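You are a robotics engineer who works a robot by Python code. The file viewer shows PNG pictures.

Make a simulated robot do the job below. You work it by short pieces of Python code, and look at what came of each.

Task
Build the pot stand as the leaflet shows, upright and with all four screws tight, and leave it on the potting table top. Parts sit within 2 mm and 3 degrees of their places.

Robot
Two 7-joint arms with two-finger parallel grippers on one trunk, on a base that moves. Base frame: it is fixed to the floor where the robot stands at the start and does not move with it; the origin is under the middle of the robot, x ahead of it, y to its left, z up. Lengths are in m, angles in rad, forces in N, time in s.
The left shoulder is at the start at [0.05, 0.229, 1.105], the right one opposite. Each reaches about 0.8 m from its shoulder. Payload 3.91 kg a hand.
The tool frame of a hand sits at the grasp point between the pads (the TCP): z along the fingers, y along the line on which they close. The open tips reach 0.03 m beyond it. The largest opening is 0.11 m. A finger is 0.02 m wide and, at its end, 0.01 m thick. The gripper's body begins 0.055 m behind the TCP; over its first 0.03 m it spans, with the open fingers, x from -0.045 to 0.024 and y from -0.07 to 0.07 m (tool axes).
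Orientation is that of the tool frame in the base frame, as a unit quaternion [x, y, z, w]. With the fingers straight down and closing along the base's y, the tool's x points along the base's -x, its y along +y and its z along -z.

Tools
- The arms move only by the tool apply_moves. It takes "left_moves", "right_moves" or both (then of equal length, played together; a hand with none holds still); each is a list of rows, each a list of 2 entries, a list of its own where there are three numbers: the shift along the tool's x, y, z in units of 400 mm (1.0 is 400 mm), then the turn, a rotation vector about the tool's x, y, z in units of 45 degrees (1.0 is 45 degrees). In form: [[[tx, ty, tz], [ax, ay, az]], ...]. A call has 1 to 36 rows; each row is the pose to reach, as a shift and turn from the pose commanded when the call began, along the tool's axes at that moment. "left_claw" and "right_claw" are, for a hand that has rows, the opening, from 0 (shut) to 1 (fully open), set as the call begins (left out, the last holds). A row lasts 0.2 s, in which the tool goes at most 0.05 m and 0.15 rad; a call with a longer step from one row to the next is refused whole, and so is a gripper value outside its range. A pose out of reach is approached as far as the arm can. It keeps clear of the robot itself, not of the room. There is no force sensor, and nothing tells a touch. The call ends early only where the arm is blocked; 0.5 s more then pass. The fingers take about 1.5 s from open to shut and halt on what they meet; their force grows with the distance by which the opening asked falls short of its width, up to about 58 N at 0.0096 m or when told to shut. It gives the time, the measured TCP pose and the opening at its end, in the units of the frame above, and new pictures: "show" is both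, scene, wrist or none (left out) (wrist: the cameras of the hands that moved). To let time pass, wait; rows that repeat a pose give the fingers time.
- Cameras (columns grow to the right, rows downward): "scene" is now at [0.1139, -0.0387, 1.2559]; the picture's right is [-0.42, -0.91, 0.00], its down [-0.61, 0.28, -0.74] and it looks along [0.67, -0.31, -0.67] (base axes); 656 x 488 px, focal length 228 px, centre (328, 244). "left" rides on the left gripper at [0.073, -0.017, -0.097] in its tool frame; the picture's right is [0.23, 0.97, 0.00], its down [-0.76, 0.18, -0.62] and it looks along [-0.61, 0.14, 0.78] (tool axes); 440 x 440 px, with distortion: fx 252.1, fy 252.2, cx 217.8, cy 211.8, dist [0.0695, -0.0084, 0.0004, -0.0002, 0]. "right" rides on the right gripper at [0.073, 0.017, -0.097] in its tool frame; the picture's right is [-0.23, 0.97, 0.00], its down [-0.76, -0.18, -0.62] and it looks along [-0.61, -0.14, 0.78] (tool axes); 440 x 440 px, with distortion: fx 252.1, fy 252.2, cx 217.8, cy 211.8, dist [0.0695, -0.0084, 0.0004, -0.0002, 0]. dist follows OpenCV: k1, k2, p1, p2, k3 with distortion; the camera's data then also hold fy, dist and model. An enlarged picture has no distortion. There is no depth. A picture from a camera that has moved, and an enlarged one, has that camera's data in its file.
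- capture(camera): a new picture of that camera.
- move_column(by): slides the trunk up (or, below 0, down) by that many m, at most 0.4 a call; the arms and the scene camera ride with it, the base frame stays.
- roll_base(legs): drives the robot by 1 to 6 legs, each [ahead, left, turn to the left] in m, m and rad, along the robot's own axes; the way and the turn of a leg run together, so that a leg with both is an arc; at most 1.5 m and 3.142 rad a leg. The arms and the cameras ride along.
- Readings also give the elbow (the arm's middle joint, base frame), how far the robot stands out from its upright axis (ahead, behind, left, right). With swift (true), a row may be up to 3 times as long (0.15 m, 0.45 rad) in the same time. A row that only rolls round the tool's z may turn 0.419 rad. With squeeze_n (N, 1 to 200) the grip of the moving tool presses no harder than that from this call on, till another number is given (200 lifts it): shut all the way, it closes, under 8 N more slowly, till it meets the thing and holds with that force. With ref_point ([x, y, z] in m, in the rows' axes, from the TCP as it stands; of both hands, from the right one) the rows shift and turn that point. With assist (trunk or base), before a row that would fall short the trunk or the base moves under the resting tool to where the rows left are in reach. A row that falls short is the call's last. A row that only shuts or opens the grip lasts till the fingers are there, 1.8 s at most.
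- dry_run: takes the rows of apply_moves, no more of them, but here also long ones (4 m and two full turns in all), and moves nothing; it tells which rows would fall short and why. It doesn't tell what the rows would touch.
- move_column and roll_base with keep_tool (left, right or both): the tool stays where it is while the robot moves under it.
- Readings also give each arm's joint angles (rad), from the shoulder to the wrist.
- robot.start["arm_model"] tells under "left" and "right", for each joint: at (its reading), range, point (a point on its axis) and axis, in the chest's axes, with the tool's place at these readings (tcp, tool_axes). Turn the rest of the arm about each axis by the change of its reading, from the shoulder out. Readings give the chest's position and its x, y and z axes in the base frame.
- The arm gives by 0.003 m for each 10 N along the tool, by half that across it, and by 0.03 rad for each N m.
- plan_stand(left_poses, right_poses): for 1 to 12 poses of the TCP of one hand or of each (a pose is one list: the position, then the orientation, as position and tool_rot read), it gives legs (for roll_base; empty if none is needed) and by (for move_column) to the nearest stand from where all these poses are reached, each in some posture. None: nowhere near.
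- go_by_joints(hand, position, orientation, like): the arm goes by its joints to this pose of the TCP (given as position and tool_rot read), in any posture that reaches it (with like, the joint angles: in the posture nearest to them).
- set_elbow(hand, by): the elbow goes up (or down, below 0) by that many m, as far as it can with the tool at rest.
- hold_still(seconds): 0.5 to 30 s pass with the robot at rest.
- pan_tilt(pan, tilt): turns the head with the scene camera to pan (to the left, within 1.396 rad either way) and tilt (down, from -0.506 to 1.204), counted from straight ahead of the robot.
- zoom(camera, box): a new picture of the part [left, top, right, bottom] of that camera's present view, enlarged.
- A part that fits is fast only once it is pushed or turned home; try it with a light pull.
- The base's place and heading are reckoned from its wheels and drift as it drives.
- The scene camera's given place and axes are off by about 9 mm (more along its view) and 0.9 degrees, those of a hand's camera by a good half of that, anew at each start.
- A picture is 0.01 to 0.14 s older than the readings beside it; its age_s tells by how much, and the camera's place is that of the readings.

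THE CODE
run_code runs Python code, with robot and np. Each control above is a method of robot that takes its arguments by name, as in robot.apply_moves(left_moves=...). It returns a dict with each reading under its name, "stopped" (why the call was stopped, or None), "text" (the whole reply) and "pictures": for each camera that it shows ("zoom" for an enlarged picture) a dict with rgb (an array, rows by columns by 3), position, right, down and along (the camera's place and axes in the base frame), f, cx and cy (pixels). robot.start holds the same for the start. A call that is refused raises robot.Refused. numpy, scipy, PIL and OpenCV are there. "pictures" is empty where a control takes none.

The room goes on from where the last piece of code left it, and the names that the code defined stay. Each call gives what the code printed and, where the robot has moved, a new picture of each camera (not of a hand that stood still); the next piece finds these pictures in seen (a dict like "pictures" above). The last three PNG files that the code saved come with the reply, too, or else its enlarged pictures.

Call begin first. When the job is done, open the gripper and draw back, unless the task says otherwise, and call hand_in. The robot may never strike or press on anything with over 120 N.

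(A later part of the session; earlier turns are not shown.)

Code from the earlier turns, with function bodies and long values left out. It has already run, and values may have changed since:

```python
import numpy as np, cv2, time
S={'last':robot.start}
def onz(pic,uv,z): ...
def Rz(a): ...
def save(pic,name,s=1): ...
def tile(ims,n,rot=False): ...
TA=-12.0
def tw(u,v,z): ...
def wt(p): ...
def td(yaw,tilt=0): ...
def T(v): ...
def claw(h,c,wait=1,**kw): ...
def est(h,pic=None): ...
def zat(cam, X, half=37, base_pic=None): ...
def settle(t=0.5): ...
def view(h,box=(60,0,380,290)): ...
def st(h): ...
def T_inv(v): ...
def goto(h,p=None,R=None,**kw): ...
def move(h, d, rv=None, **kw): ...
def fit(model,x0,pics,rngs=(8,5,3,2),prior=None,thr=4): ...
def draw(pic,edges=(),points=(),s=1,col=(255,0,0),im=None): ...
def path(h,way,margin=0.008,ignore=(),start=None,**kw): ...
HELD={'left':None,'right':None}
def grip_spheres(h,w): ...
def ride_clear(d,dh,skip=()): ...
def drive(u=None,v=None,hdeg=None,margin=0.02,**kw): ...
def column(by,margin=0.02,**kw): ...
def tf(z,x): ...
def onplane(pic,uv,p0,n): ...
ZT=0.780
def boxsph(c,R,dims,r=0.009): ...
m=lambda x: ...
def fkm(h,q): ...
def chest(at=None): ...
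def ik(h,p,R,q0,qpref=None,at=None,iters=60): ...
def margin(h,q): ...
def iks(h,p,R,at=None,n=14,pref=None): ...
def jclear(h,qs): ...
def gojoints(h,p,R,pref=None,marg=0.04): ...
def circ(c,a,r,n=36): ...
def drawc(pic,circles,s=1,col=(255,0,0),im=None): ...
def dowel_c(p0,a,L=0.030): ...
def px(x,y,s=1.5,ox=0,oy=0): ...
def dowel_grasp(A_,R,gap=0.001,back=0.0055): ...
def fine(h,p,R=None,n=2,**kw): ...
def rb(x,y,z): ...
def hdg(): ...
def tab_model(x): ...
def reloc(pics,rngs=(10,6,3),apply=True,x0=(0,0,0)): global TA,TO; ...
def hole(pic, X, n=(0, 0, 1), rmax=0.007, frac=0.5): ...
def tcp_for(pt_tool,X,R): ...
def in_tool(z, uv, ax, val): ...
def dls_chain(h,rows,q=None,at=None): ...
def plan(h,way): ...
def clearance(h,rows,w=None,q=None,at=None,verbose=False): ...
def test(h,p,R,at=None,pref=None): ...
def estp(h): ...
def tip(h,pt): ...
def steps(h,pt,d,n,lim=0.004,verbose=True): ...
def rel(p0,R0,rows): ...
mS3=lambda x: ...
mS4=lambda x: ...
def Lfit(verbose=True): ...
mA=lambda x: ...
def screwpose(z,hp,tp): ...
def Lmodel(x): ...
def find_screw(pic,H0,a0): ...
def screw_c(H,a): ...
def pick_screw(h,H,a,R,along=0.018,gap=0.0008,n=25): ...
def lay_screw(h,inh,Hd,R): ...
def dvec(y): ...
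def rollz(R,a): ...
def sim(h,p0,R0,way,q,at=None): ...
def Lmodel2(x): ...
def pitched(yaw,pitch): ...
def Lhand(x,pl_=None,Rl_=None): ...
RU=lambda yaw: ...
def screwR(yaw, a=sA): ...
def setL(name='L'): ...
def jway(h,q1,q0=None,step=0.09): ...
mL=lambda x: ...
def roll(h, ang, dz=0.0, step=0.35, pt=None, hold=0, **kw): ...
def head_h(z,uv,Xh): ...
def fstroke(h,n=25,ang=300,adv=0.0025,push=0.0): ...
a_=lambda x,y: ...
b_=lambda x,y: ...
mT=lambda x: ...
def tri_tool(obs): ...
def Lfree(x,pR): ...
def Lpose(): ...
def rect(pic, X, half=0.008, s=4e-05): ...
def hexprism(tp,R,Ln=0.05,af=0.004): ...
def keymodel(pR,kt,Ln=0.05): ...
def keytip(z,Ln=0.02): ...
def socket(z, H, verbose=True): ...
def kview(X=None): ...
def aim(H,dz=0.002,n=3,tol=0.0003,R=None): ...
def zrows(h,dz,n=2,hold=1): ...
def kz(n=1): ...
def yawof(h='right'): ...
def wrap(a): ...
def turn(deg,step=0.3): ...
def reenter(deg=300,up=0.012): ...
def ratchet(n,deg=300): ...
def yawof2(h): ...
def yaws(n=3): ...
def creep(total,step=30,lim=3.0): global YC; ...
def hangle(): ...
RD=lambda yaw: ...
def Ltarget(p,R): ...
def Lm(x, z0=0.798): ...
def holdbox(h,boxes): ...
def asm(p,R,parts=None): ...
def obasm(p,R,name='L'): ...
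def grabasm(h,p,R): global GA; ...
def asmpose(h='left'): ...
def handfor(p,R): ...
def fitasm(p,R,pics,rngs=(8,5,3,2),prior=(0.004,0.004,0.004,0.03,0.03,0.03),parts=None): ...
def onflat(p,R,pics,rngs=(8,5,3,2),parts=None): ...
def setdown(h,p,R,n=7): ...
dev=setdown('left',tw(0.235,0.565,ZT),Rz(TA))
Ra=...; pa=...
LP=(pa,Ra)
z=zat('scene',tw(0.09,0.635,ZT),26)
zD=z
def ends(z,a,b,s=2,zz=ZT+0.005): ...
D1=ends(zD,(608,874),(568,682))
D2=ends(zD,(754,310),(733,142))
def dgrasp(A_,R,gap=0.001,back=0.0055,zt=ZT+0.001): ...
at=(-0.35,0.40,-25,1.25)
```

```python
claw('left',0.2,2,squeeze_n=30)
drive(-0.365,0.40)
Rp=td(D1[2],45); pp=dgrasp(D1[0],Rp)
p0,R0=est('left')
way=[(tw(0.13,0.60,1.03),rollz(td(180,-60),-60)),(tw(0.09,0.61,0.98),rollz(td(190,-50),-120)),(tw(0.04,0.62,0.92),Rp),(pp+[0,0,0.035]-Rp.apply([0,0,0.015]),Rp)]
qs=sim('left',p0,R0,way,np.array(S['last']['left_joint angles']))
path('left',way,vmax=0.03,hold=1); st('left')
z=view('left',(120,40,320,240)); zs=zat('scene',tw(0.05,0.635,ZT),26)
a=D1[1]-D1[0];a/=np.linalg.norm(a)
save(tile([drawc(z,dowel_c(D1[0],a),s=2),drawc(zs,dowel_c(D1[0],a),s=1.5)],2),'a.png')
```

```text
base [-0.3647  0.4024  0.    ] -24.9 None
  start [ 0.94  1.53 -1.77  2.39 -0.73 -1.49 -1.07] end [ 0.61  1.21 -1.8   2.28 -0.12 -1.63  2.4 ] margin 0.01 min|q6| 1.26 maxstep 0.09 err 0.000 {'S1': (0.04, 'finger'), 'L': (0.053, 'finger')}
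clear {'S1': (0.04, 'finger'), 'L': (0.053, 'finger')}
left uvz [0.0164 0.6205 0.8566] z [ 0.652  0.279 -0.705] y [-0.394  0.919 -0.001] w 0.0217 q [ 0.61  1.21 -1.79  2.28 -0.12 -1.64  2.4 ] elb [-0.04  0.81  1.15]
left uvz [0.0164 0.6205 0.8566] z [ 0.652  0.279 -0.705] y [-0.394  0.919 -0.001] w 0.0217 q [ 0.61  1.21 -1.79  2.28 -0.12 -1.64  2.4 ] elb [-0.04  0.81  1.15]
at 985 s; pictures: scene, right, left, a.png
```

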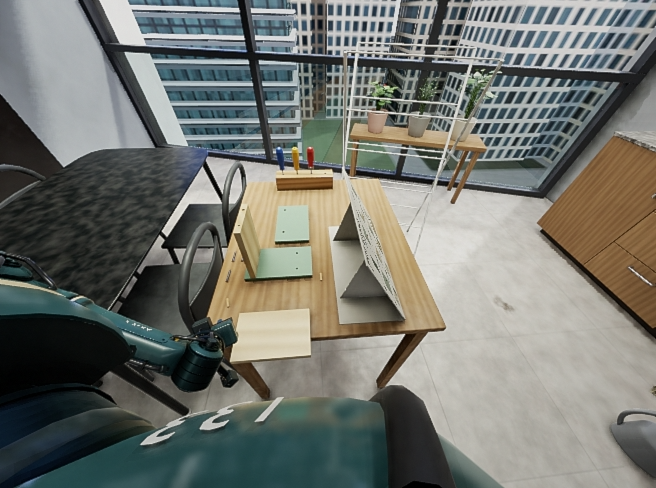

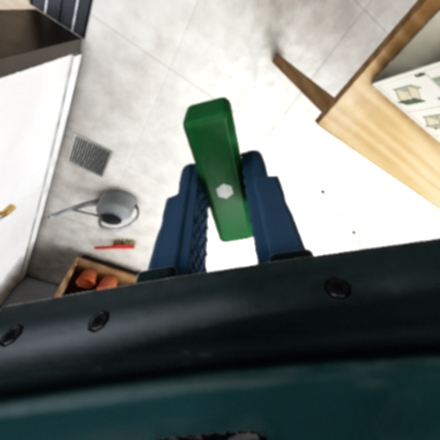

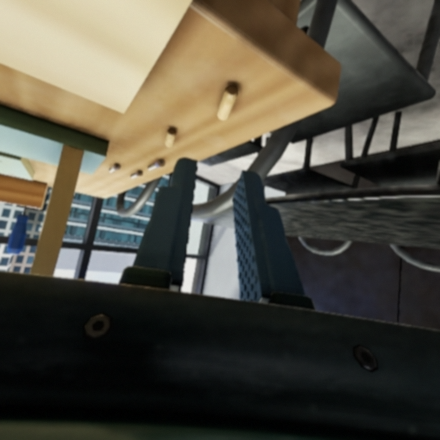

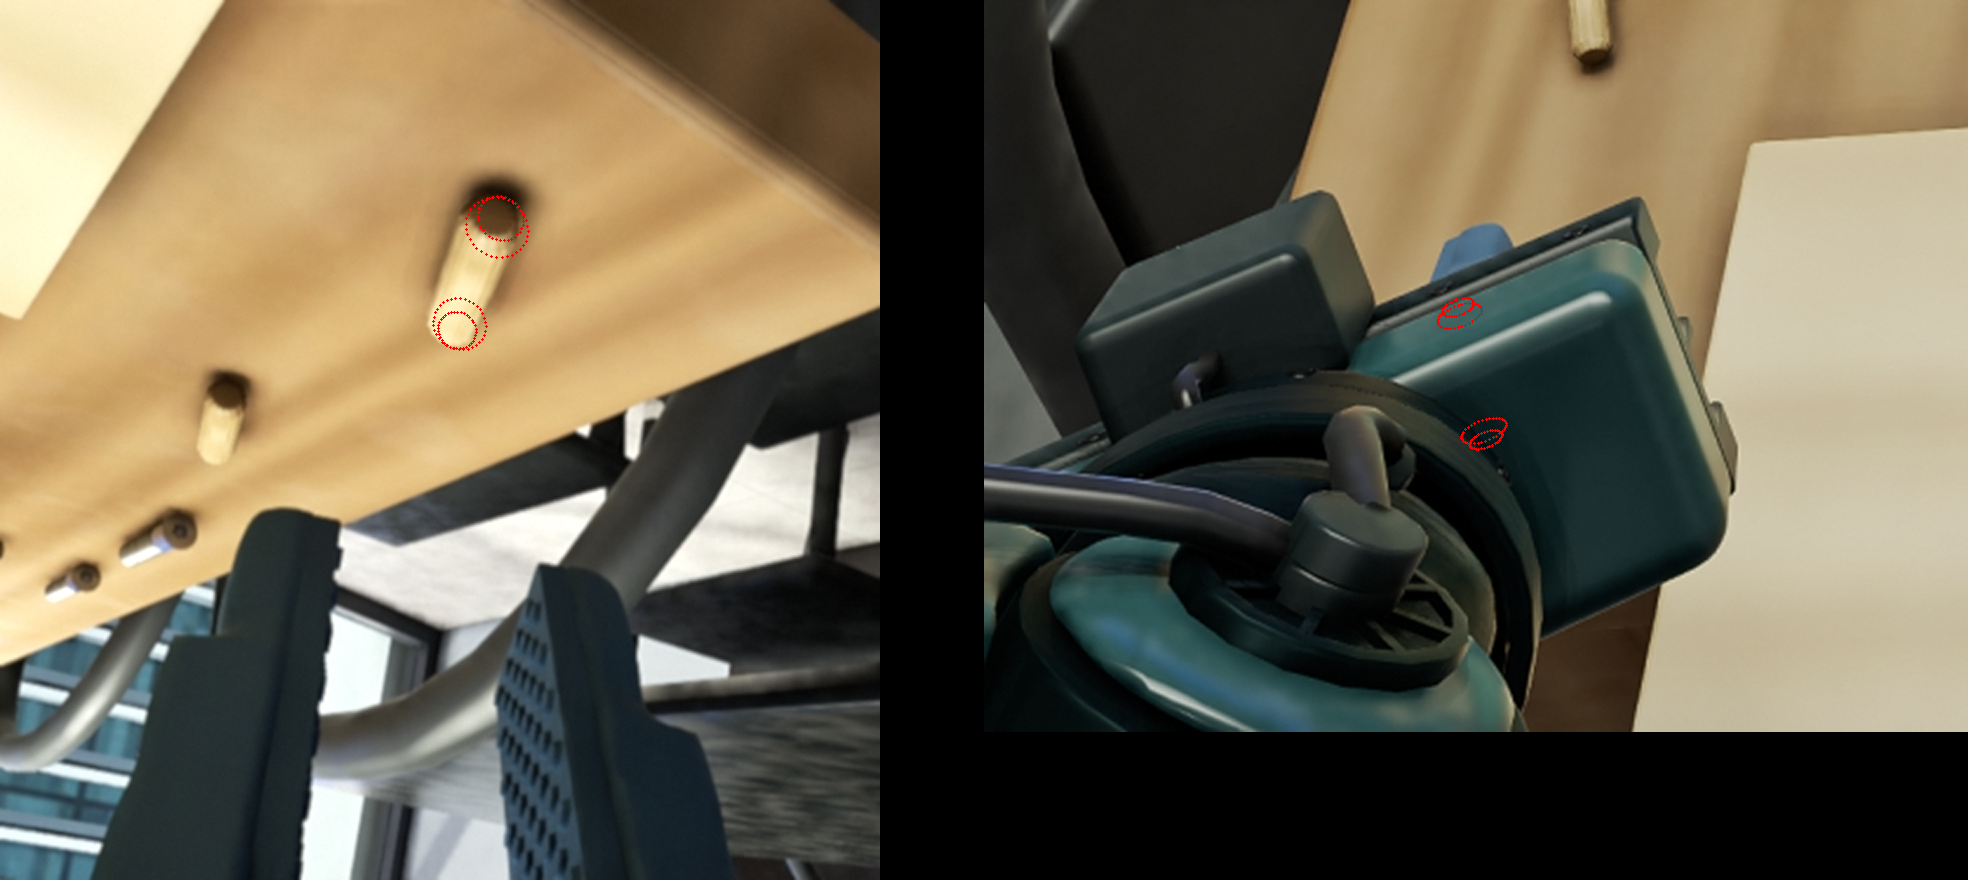

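```python
D=ends(z,(496,217),(454,329))
Rp=td(D1[2],45); pp=dgrasp(D[0],Rp,gap=0.0007)
goto('left',pp+[0,0,0.012],Rp,vmax=0.015,quiet=True,hold=1,margin=0.003); fine('left',pp+[0,0,0.003],Rp,margin=0.003); fine('left',pp,Rp,margin=0.003); print(wt(pp))
z1=view('left',(160,100,280,220))
claw('left',0.0,2,squeeze_n=30); settle(0.5); st('left')
z2=view('left',(160,100,280,220)); pg=estp('left')
save(tile([z1,z2],2),'a.png',2)
```

```text
[0.0344 0.6286 0.785 ] [0.0619 0.6405 0.785 ] len 0.0300 yaw 23.4
left uvz [0.0266 0.6246 0.8134] z [ 0.644  0.278 -0.713] y [-0.397  0.918 -0.002] w 0.0217 q [ 0.56  1.14 -1.78  2.12 -0.13 -1.54  2.44] elb [-0.04  0.8   1.13]
left uvz [0.0264 0.625  0.8105] z [ 0.651  0.278 -0.706] y [-0.39   0.921  0.002] w 0.0217 q [ 0.56  1.14 -1.78  2.1  -0.15 -1.54  2.44] elb [-0.05  0.8   1.13]
[0.0264 0.6251 0.81  ]
left uvz [0.0263 0.6247 0.8106] z [ 0.651  0.277 -0.706] y [-0.39   0.921  0.001] w 0.006 q [ 0.56  1.14 -1.78  2.1  -0.15 -1.54  2.44] elb [-0.05  0.8   1.13]
at 991 s; pictures: scene, left, a.png
```

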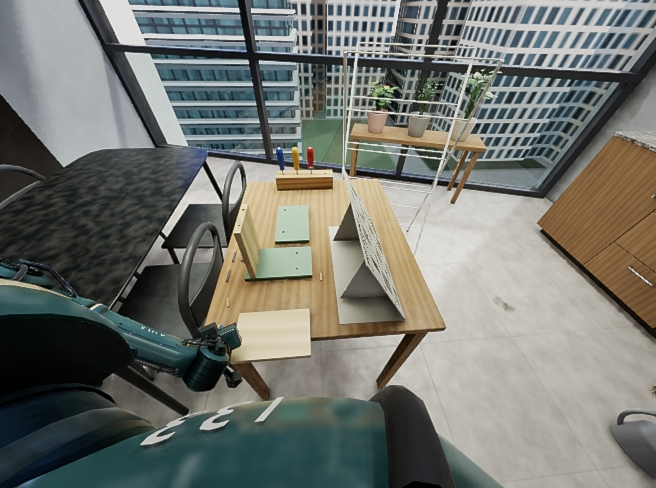

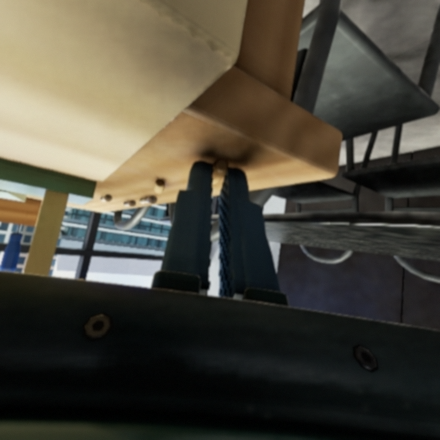

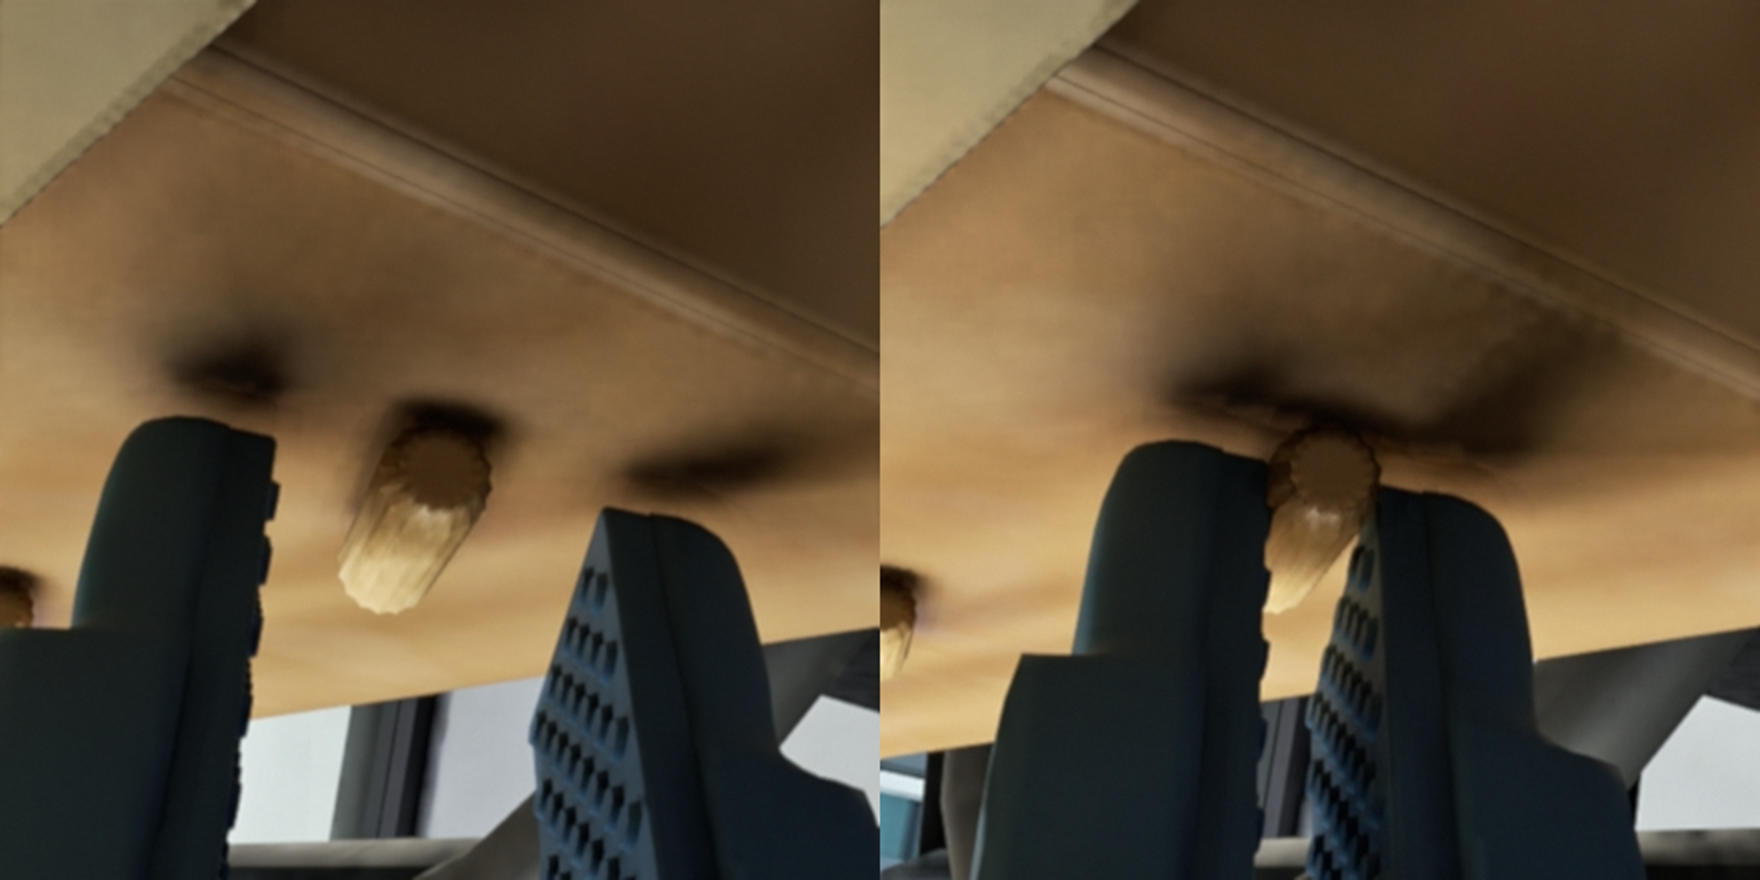

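```python
claw('left',0.15,2)
t0=tip('left',np.zeros(3)); move('left',[0,0,-0.0017],quiet=True,hold=1,margin=0.002); print(wt(t0),wt(tip('left',np.zeros(3))))
z1=view('left',(160,100,280,220))
claw('left',0.0,2,squeeze_n=30); settle(0.5); st('left')
z2=view('left',(160,100,280,220)); pg=estp('left')
move('left',[0,0,0.03],vmax=0.012,quiet=True,hold=1,margin=0.002); z3=view('left',(160,100,280,220))
save(tile([z1,z2,z3],3),'a.png',1.5); st('left')
```

```text
[0.0268 0.6247 0.8103] [0.0269 0.6253 0.8082]
left uvz [0.0268 0.6255 0.8085] z [ 0.651  0.277 -0.707] y [-0.389  0.921  0.002] w 0.006 q [ 0.55  1.13 -1.78  2.1  -0.15 -1.53  2.44] elb [-0.04  0.8   1.13]
left uvz [0.0262 0.6266 0.8386] z [ 0.652  0.276 -0.707] y [-0.39   0.921  0.001] w 0.006 q [ 0.57  1.2  -1.76  2.21 -0.13 -1.57  2.4 ] elb [-0.05  0.81  1.15]
at 995 s; pictures: scene, left, a.png
```

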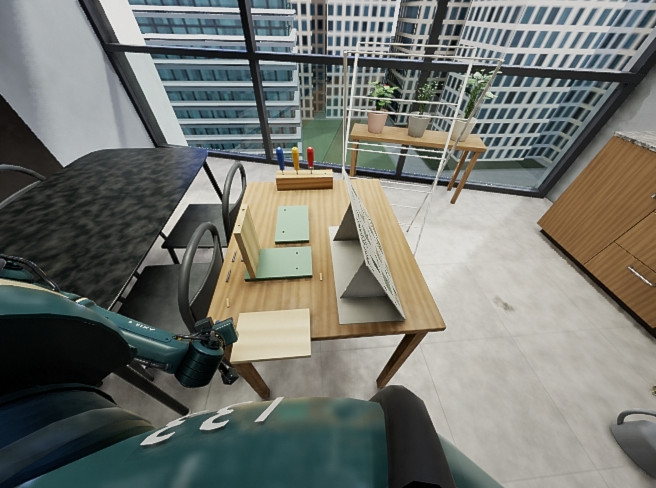

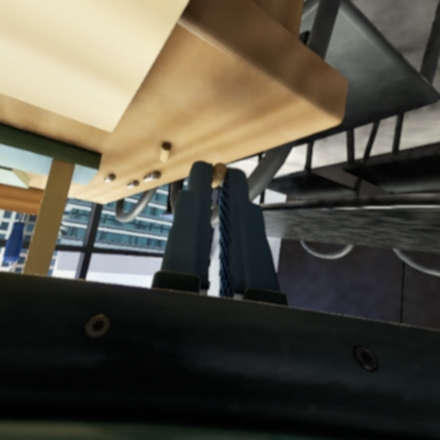

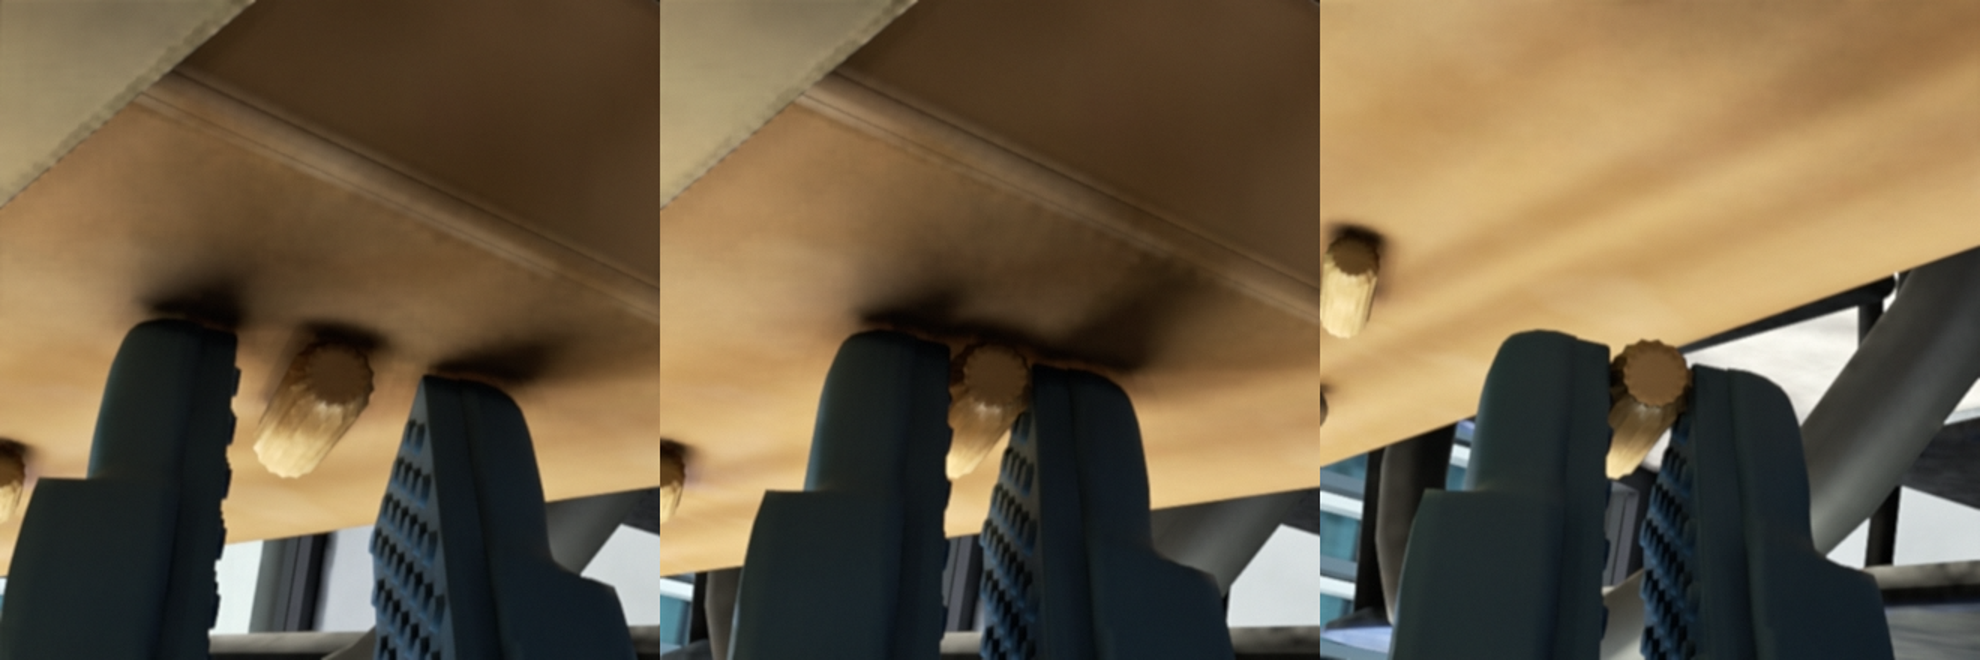

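```python
AX=np.array([-1,0,1])/np.sqrt(2)
rear=pg[1].inv().apply(onz(z2,px(995-660,376),0.784)-pg[0]); print('rear',rear); rear[1]=0
DT=rear+AX*0.03; print(DT)
Xd=LP[0]+LP[1].apply([0.07,-0.14,0.018]); Ri=td(180,-45); print(T_inv(Ri.apply(AX)))
p0,R0=est('left')
way=[(tw(0.06,0.61,0.93),Rp),(tw(0.11,0.55,0.97),rollz(td(190,-45),-120)),(tw(0.16,0.47,0.97),rollz(td(180,-45),-60)),(tw(0.22,0.43,0.93),Ri),(tcp_for(DT,Xd+[0,0,0.03],Ri),Ri)]
qs=sim('left',p0,R0,way,np.array(S['last']['left_joint angles']))
path('left',way,vmax=0.03,hold=1); st('left')
z=view('left',(150,70,290,210)); zs=zat('scene',Xd+[0,0,0.025],20)
p,R=z['tcp']; cs=dowel_c(p+R.apply(DT-AX*0.03),R.apply(AX))+[(Xd,[0,0,1],0.004)]
save(tile([drawc(z,cs,s=2),drawc(zs,cs,s=1.5)],2),'a.png')
```

```text
rear [0.01   0.0004 0.0242]
[-0.0112  0.      0.0454]
[ 0.  0. -1.]
  start [ 0.57  1.2  -1.76  2.21 -0.13 -1.57  2.4 ] end [ 1.33  0.68 -2.06  1.47  0.43 -0.98 -1.21] margin 0.09 min|q6| 0.98 maxstep 0.08 err 0.000 {'S1': (0.044, 'finger'), 'L': (0.044, 'finger')}
clear {'S1': (0.044, 'finger'), 'L': (0.044, 'finger')}
left uvz [0.2821 0.423  0.8691] z [ 0.71  -0.003 -0.705] y [ 0.    -1.     0.005] w 0.006 q [ 1.34  0.66 -2.09  1.46  0.43 -0.96 -1.18] elb [0.07 0.64 1.19]
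left uvz [0.2821 0.423  0.8691] z [ 0.71  -0.003 -0.705] y [ 0.    -1.     0.005] w 0.006 q [ 1.34  0.66 -2.09  1.46  0.43 -0.96 -1.18] elb [0.07 0.64 1.19]
at 1003 s; pictures: scene, left, a.png
```

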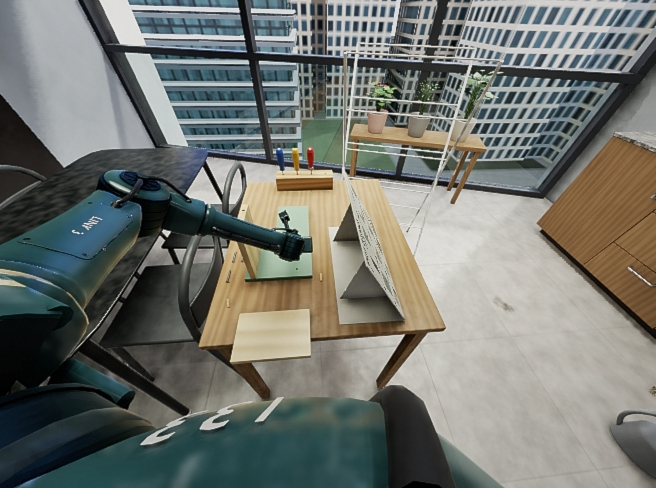

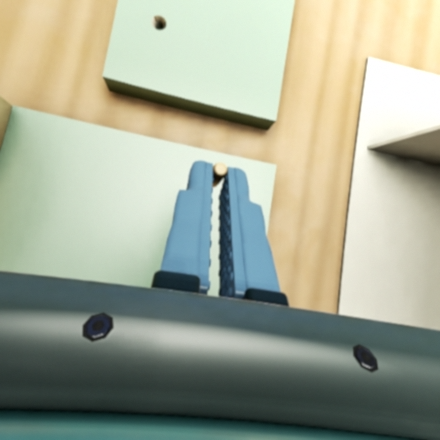

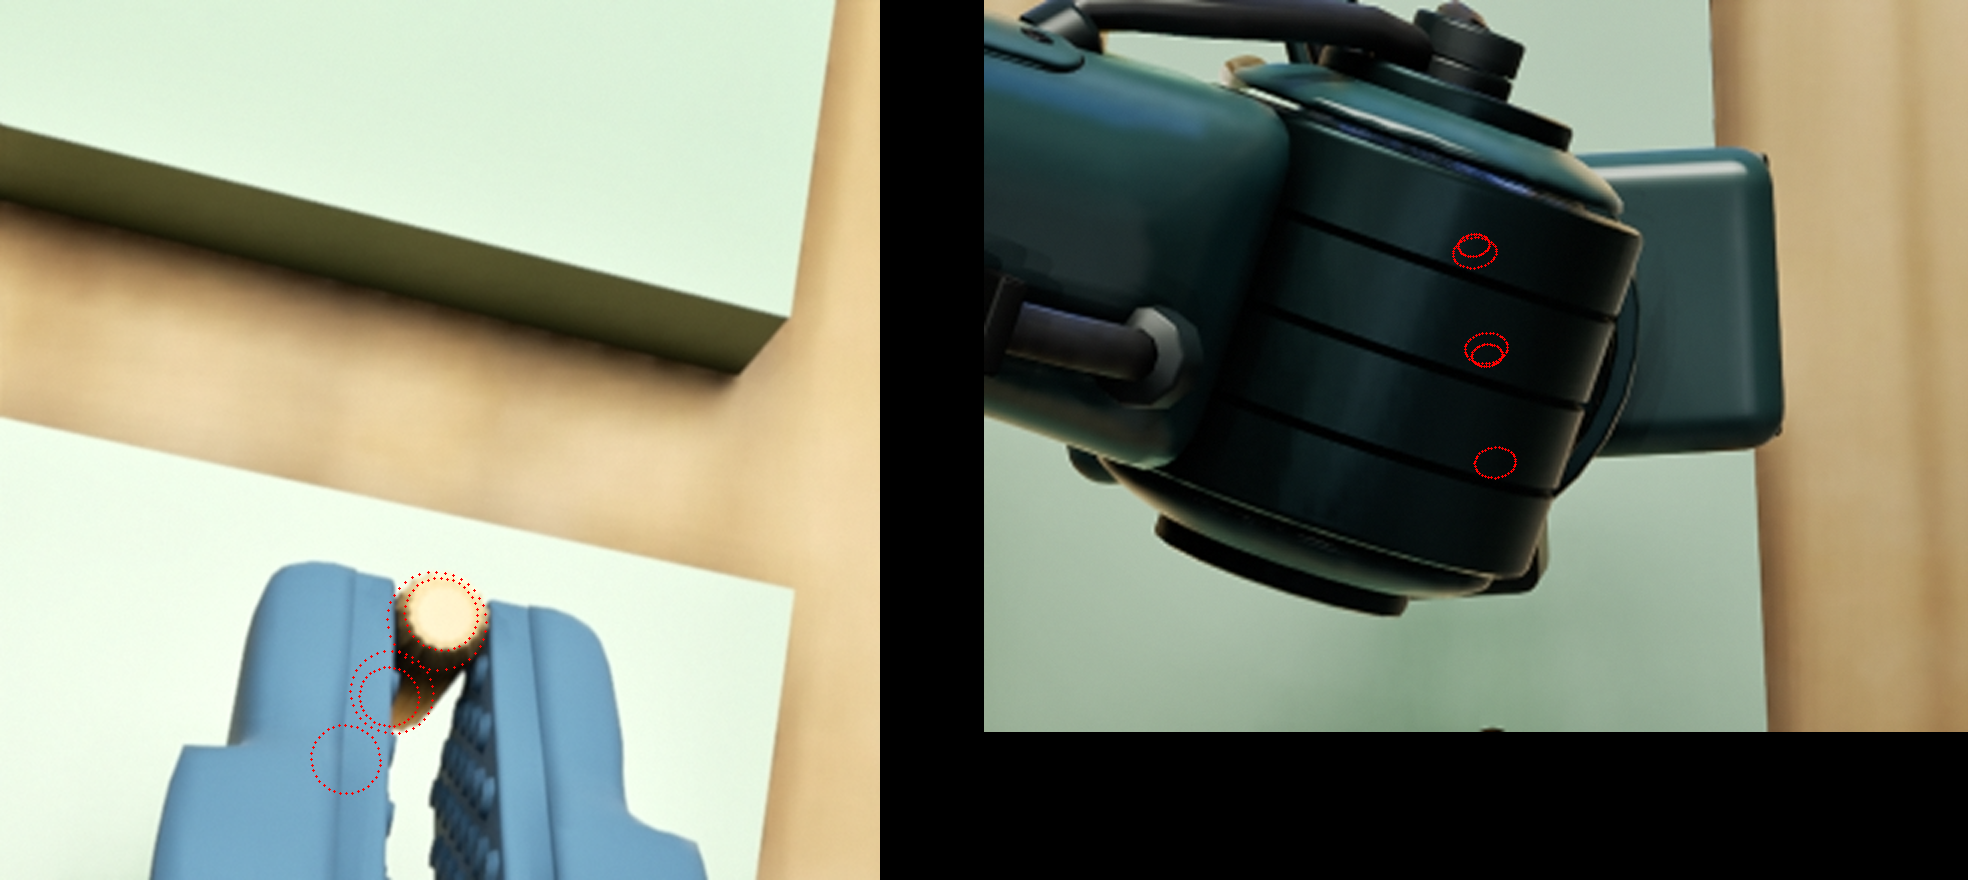

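```python
move('left',[-0.022,0,-0.018],quiet=True,hold=1)
z=view('left',(150,90,290,230))
Xd2,dia,e=hole(z,Xd); print(wt(Xd),wt(Xd2),dia,e)
zA=view('left',(0,20,320,280)); xA=fit(lambda x:asm(LP[0]+T([x[0],x[1],x[3]]),Rz(np.degrees(x[2]))*LP[1],['A']),[0,0,0,0],[zA],prior=[0.005,0.005,0.01,0.0005]); print(xA)
p,R=z['tcp']; cs=dowel_c(p+R.apply(DT-AX*0.03),R.apply(AX))+[(Xd2,[0,0,1],0.004)]
save(tile([drawc(z,cs,s=2),draw(zA,asm(LP[0]+T([xA[0],xA[1],xA[3]]),Rz(np.degrees(xA[2]))*LP[1],['A']),s=2)],2),'a.png')
```

```text
[0.306  0.4237 0.7993] [0.3077 0.4233 0.7993] 0.007518377893097817 1.303764869666586e-05
n 78 med px 0.03
[ 0.002  -0.0005 -0.0005  0.    ]
at 1004 s; pictures: scene, left, a.png
```

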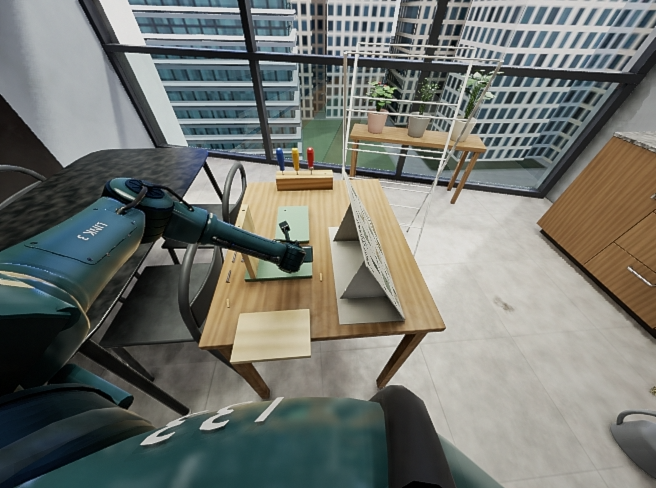

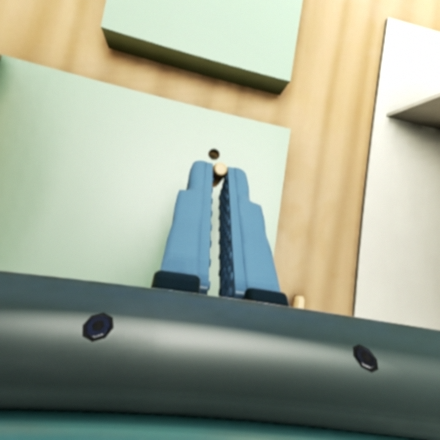

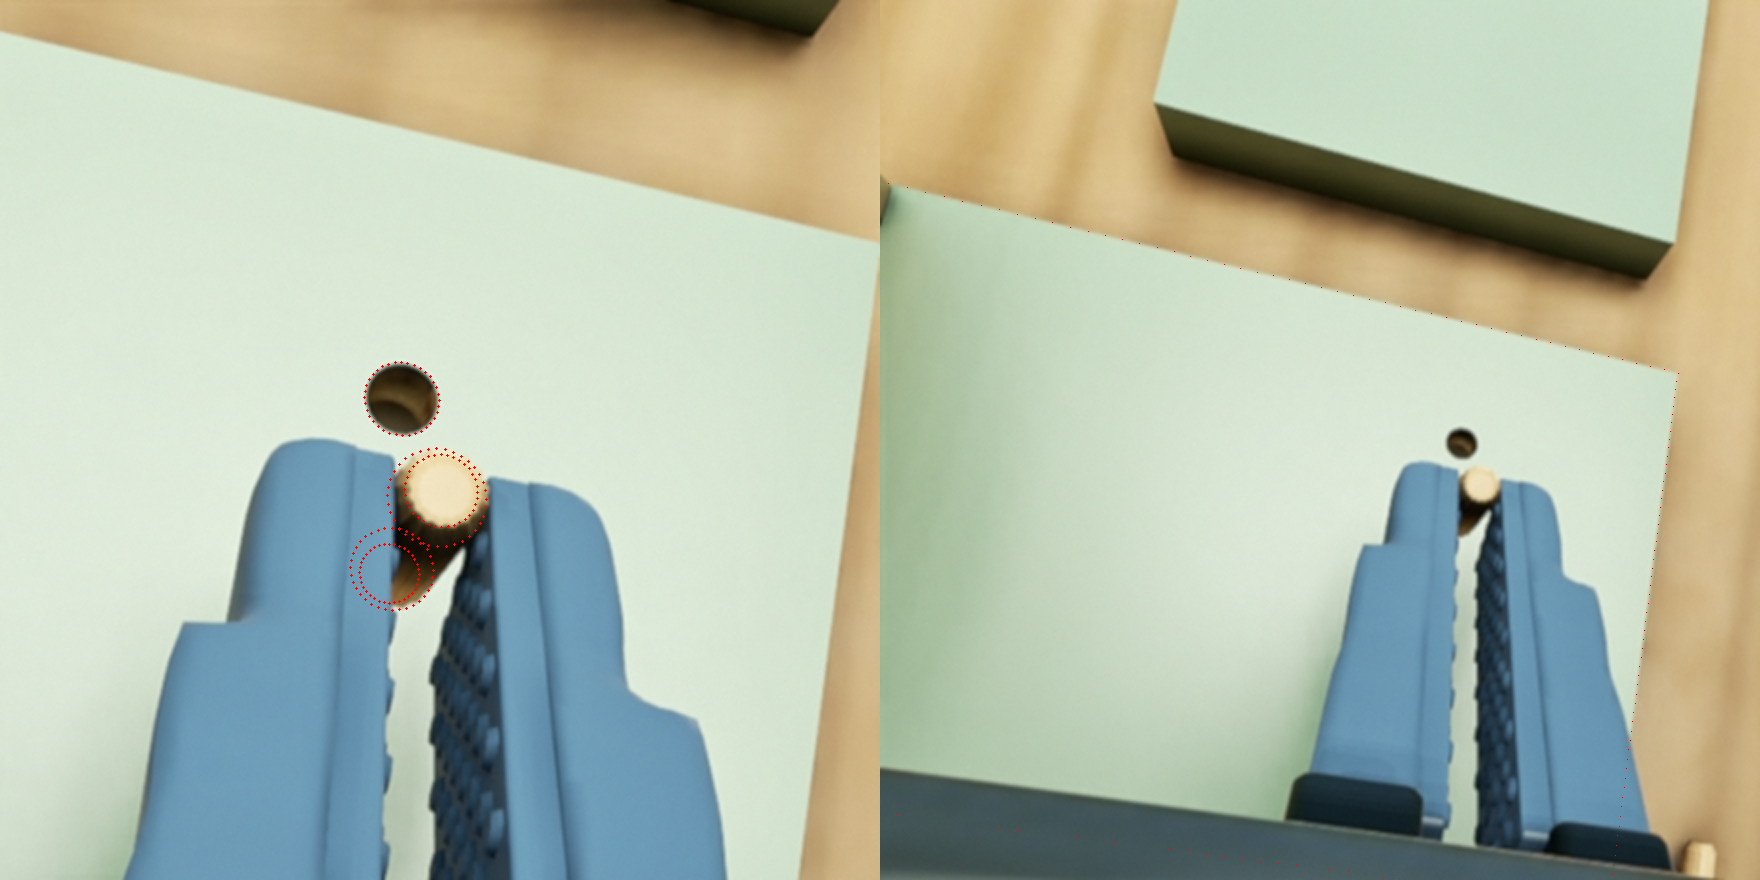

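```python
LP=(LP[0]+T([xA[0],xA[1],0]),Rz(np.degrees(xA[2]))*LP[1]); off=Xd2-(LP[0]+LP[1].apply([0.07,-0.14,0.018]))
fine('left',tcp_for(DT,Xd2+[0,0,0.003],Ri),Ri,ignore=('L',))
for i in range(3):
    zA=view('left',(0,20,320,280)); xA=fit(lambda x:asm(LP[0]+T([x[0],x[1],0]),LP[1],['A']),[0,0],[zA],rngs=(5,3))
    Xn=LP[0]+LP[1].apply([0.07,-0.14,0.018])+T([xA[0],xA[1],0])+off; p,R=zA['tcp']; d=T_inv(Xn-(p+R.apply(DT))); print((d*1e3).round(2))
    if np.abs(d[:2]).max()<0.0003: break
    move('left',[d[0],d[1],0],quiet=True,hold=1,ignore=('L',))
z1=view('left',(160,110,280,230))
dev=steps('left',DT,[0,0,-0.002],7,lim=0.004)
z2=view('left',(160,110,280,230)); p,R=z2['tcp']
save(tile([z1,drawc(z2,dowel_c(p+R.apply(DT-AX*0.03),R.apply(AX))+[(Xd2,[0,0,1],0.004)])],2),'a.png',2)
```

```text
left uvz [0.2827 0.4239 0.842 ] z [ 0.71  -0.002 -0.705] y [ 0.002 -1.     0.006] w 0.006 q [ 1.27  0.63 -2.08  1.38  0.39 -0.92 -1.15] elb [0.07 0.64 1.17]
n 72 med px 0.03
[-0.92  0.1  -2.59]
n 73 med px 0.02
[ 0.03  0.27 -2.85]
0 [0.3075 0.4236 0.8002] dev mm [ 0.3 -0.1  0.1]
1 [0.307  0.4231 0.7982] dev mm [-0.3 -0.6  0.1]
2 [0.3072 0.423  0.7957] dev mm [-0.  -0.7 -0.4]
3 [0.3074 0.4236 0.7947] dev mm [ 0.1 -0.1  0.6]
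4 [0.3079 0.4238 0.7938] dev mm [0.6 0.1 1.7]
5 [0.3085 0.423  0.793 ] dev mm [ 1.2 -0.7  2.8]
6 [0.3068 0.4235 0.7922] dev mm [-0.5 -0.2  4.1]
at 1009 s; pictures: scene, left, a.png
```

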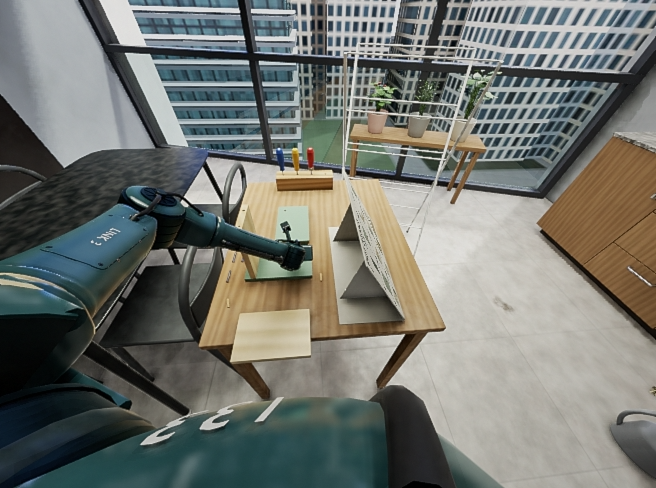

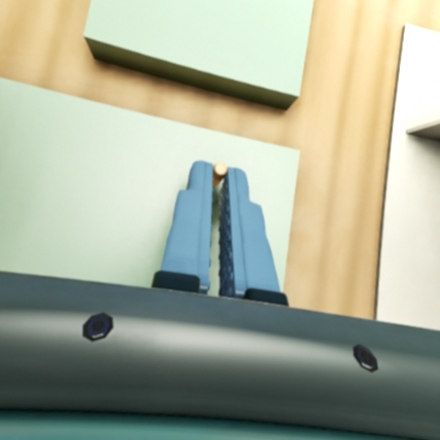

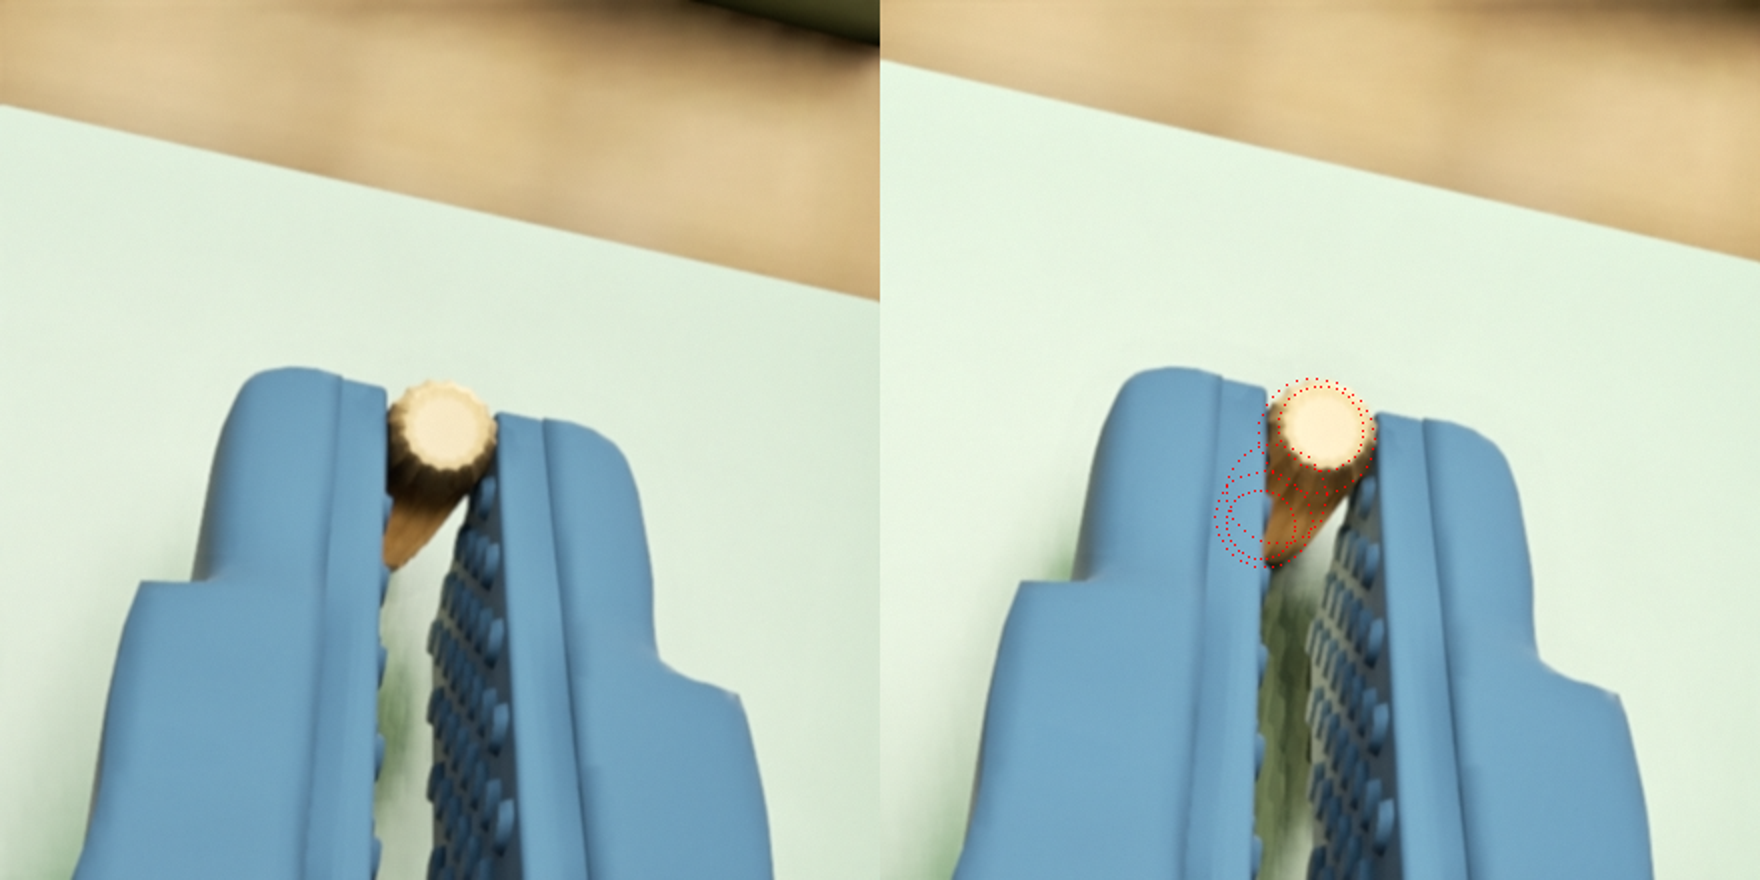

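```python
move('left',[0,0,0.003],quiet=True,hold=1,margin=-1)
claw('left',0.2,2)
move('left',[-0.012,0,0.035],quiet=True,margin=-1,vmax=0.015)
Rv=td(180,0)
path('left',[(tw(0.27,0.423,0.90),td(180,-20)),(Xd2+T([-0.03,0,0.085]),Rv)],claw=0.0,vmax=0.03,hold=1); st('left')
zs=zat('scene',Xd2+[0,0,0.01],16); z=view('left',(140,20,300,180))
save(tile([drawc(zs,dowel_c(Xd2-[0,0,0.007],np.array([0,0,1])),s=1.5),drawc(z,dowel_c(Xd2-[0,0,0.007],np.array([0,0,1])),s=1.5)],2),'a.png')
```

```text
clear {'L': (0.046, 'finger')}
left uvz [0.2777 0.4227 0.8829] z [ 0.002 -0.001 -1.   ] y [ 0.003 -1.     0.001] w 0.0002 q [ 1.38  0.56 -1.89  0.95  1.68 -1.13 -2.31] elb [0.08 0.61 1.2 ]
left uvz [0.2777 0.4227 0.8829] z [ 0.002 -0.001 -1.   ] y [ 0.003 -1.     0.001] w 0.0002 q [ 1.38  0.56 -1.89  0.95  1.68 -1.13 -2.31] elb [0.08 0.61 1.2 ]
at 1014 s; pictures: scene, left, a.png
```

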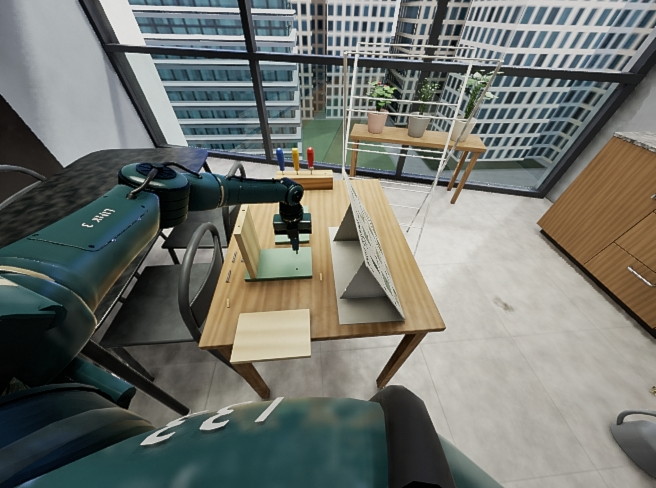

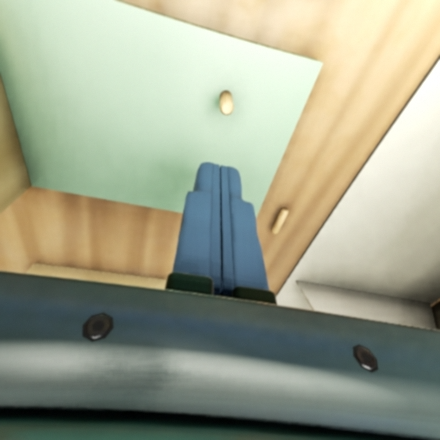

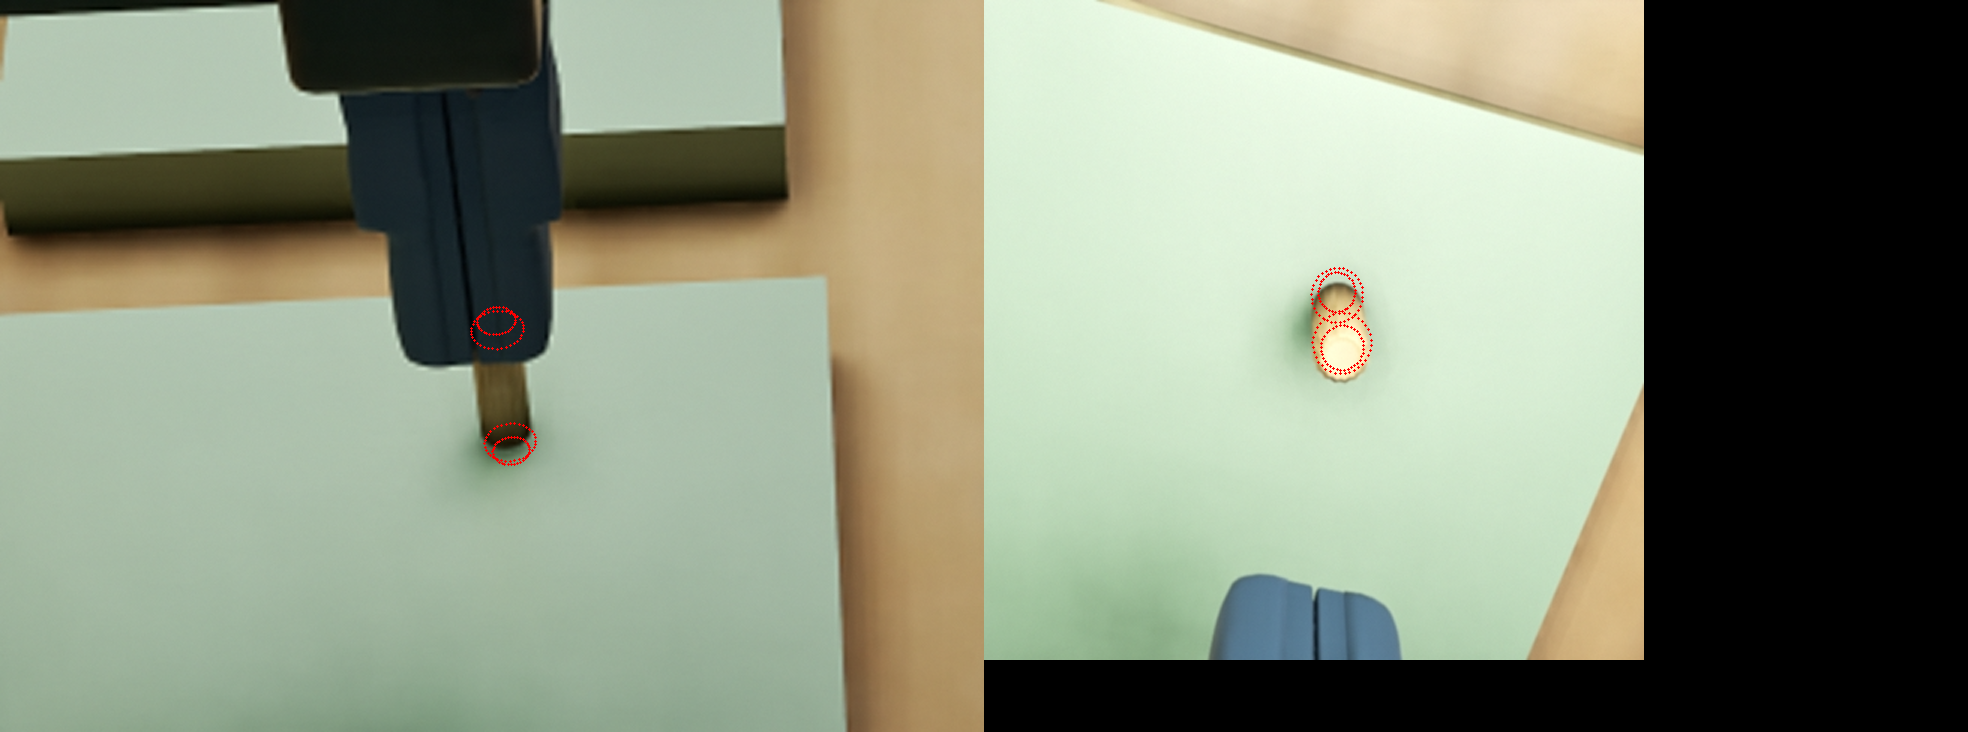

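```python
FT=np.array([0,0,0.03])
fine('left',Xd2+[0,0,0.023+0.005+0.03],Rv,ignore=('L',))
dev=steps('left',FT,[0,0,-0.002],14,lim=0.0135)
```

```text
left uvz [0.3088 0.4231 0.857 ] z [ 0.003  0.    -1.   ] y [-0.004 -1.    -0.   ] w 0.0002 q [ 1.28  0.4  -1.83  0.57  1.74 -1.14 -2.54] elb [0.07 0.56 1.17]
0 [0.3096 0.4227 0.8249] dev mm [ 0.6 -0.1  0.1]
1 [0.3098 0.4226 0.8231] dev mm [ 0.8 -0.2  0.2]
2 [0.3103 0.4228 0.8224] dev mm [ 1.2 -0.   1.5]
3 [0.3104 0.423  0.8223] dev mm [1.4 0.2 3.4]
4 [0.3104 0.4228 0.8218] dev mm [ 1.3 -0.   4.9]
5 [0.3103 0.4228 0.8209] dev mm [1.3 0.  6. ]
6 [0.3102 0.4224 0.8202] dev mm [ 1.1 -0.4  7.3]
7 [0.3096 0.4229 0.8188] dev mm [0.5 0.  8. ]
8 [0.3099 0.4223 0.8181] dev mm [ 0.9 -0.6  9.3]
9 [0.31   0.4222 0.8178] dev mm [ 1.  -0.6 10.9]
10 [0.3102 0.422  0.8173] dev mm [ 1.1 -0.8 12.4]
11 [0.3102 0.4226 0.8164] dev mm [ 1.2 -0.3 13.5]
at 1021 s; pictures: scene, right, left
```

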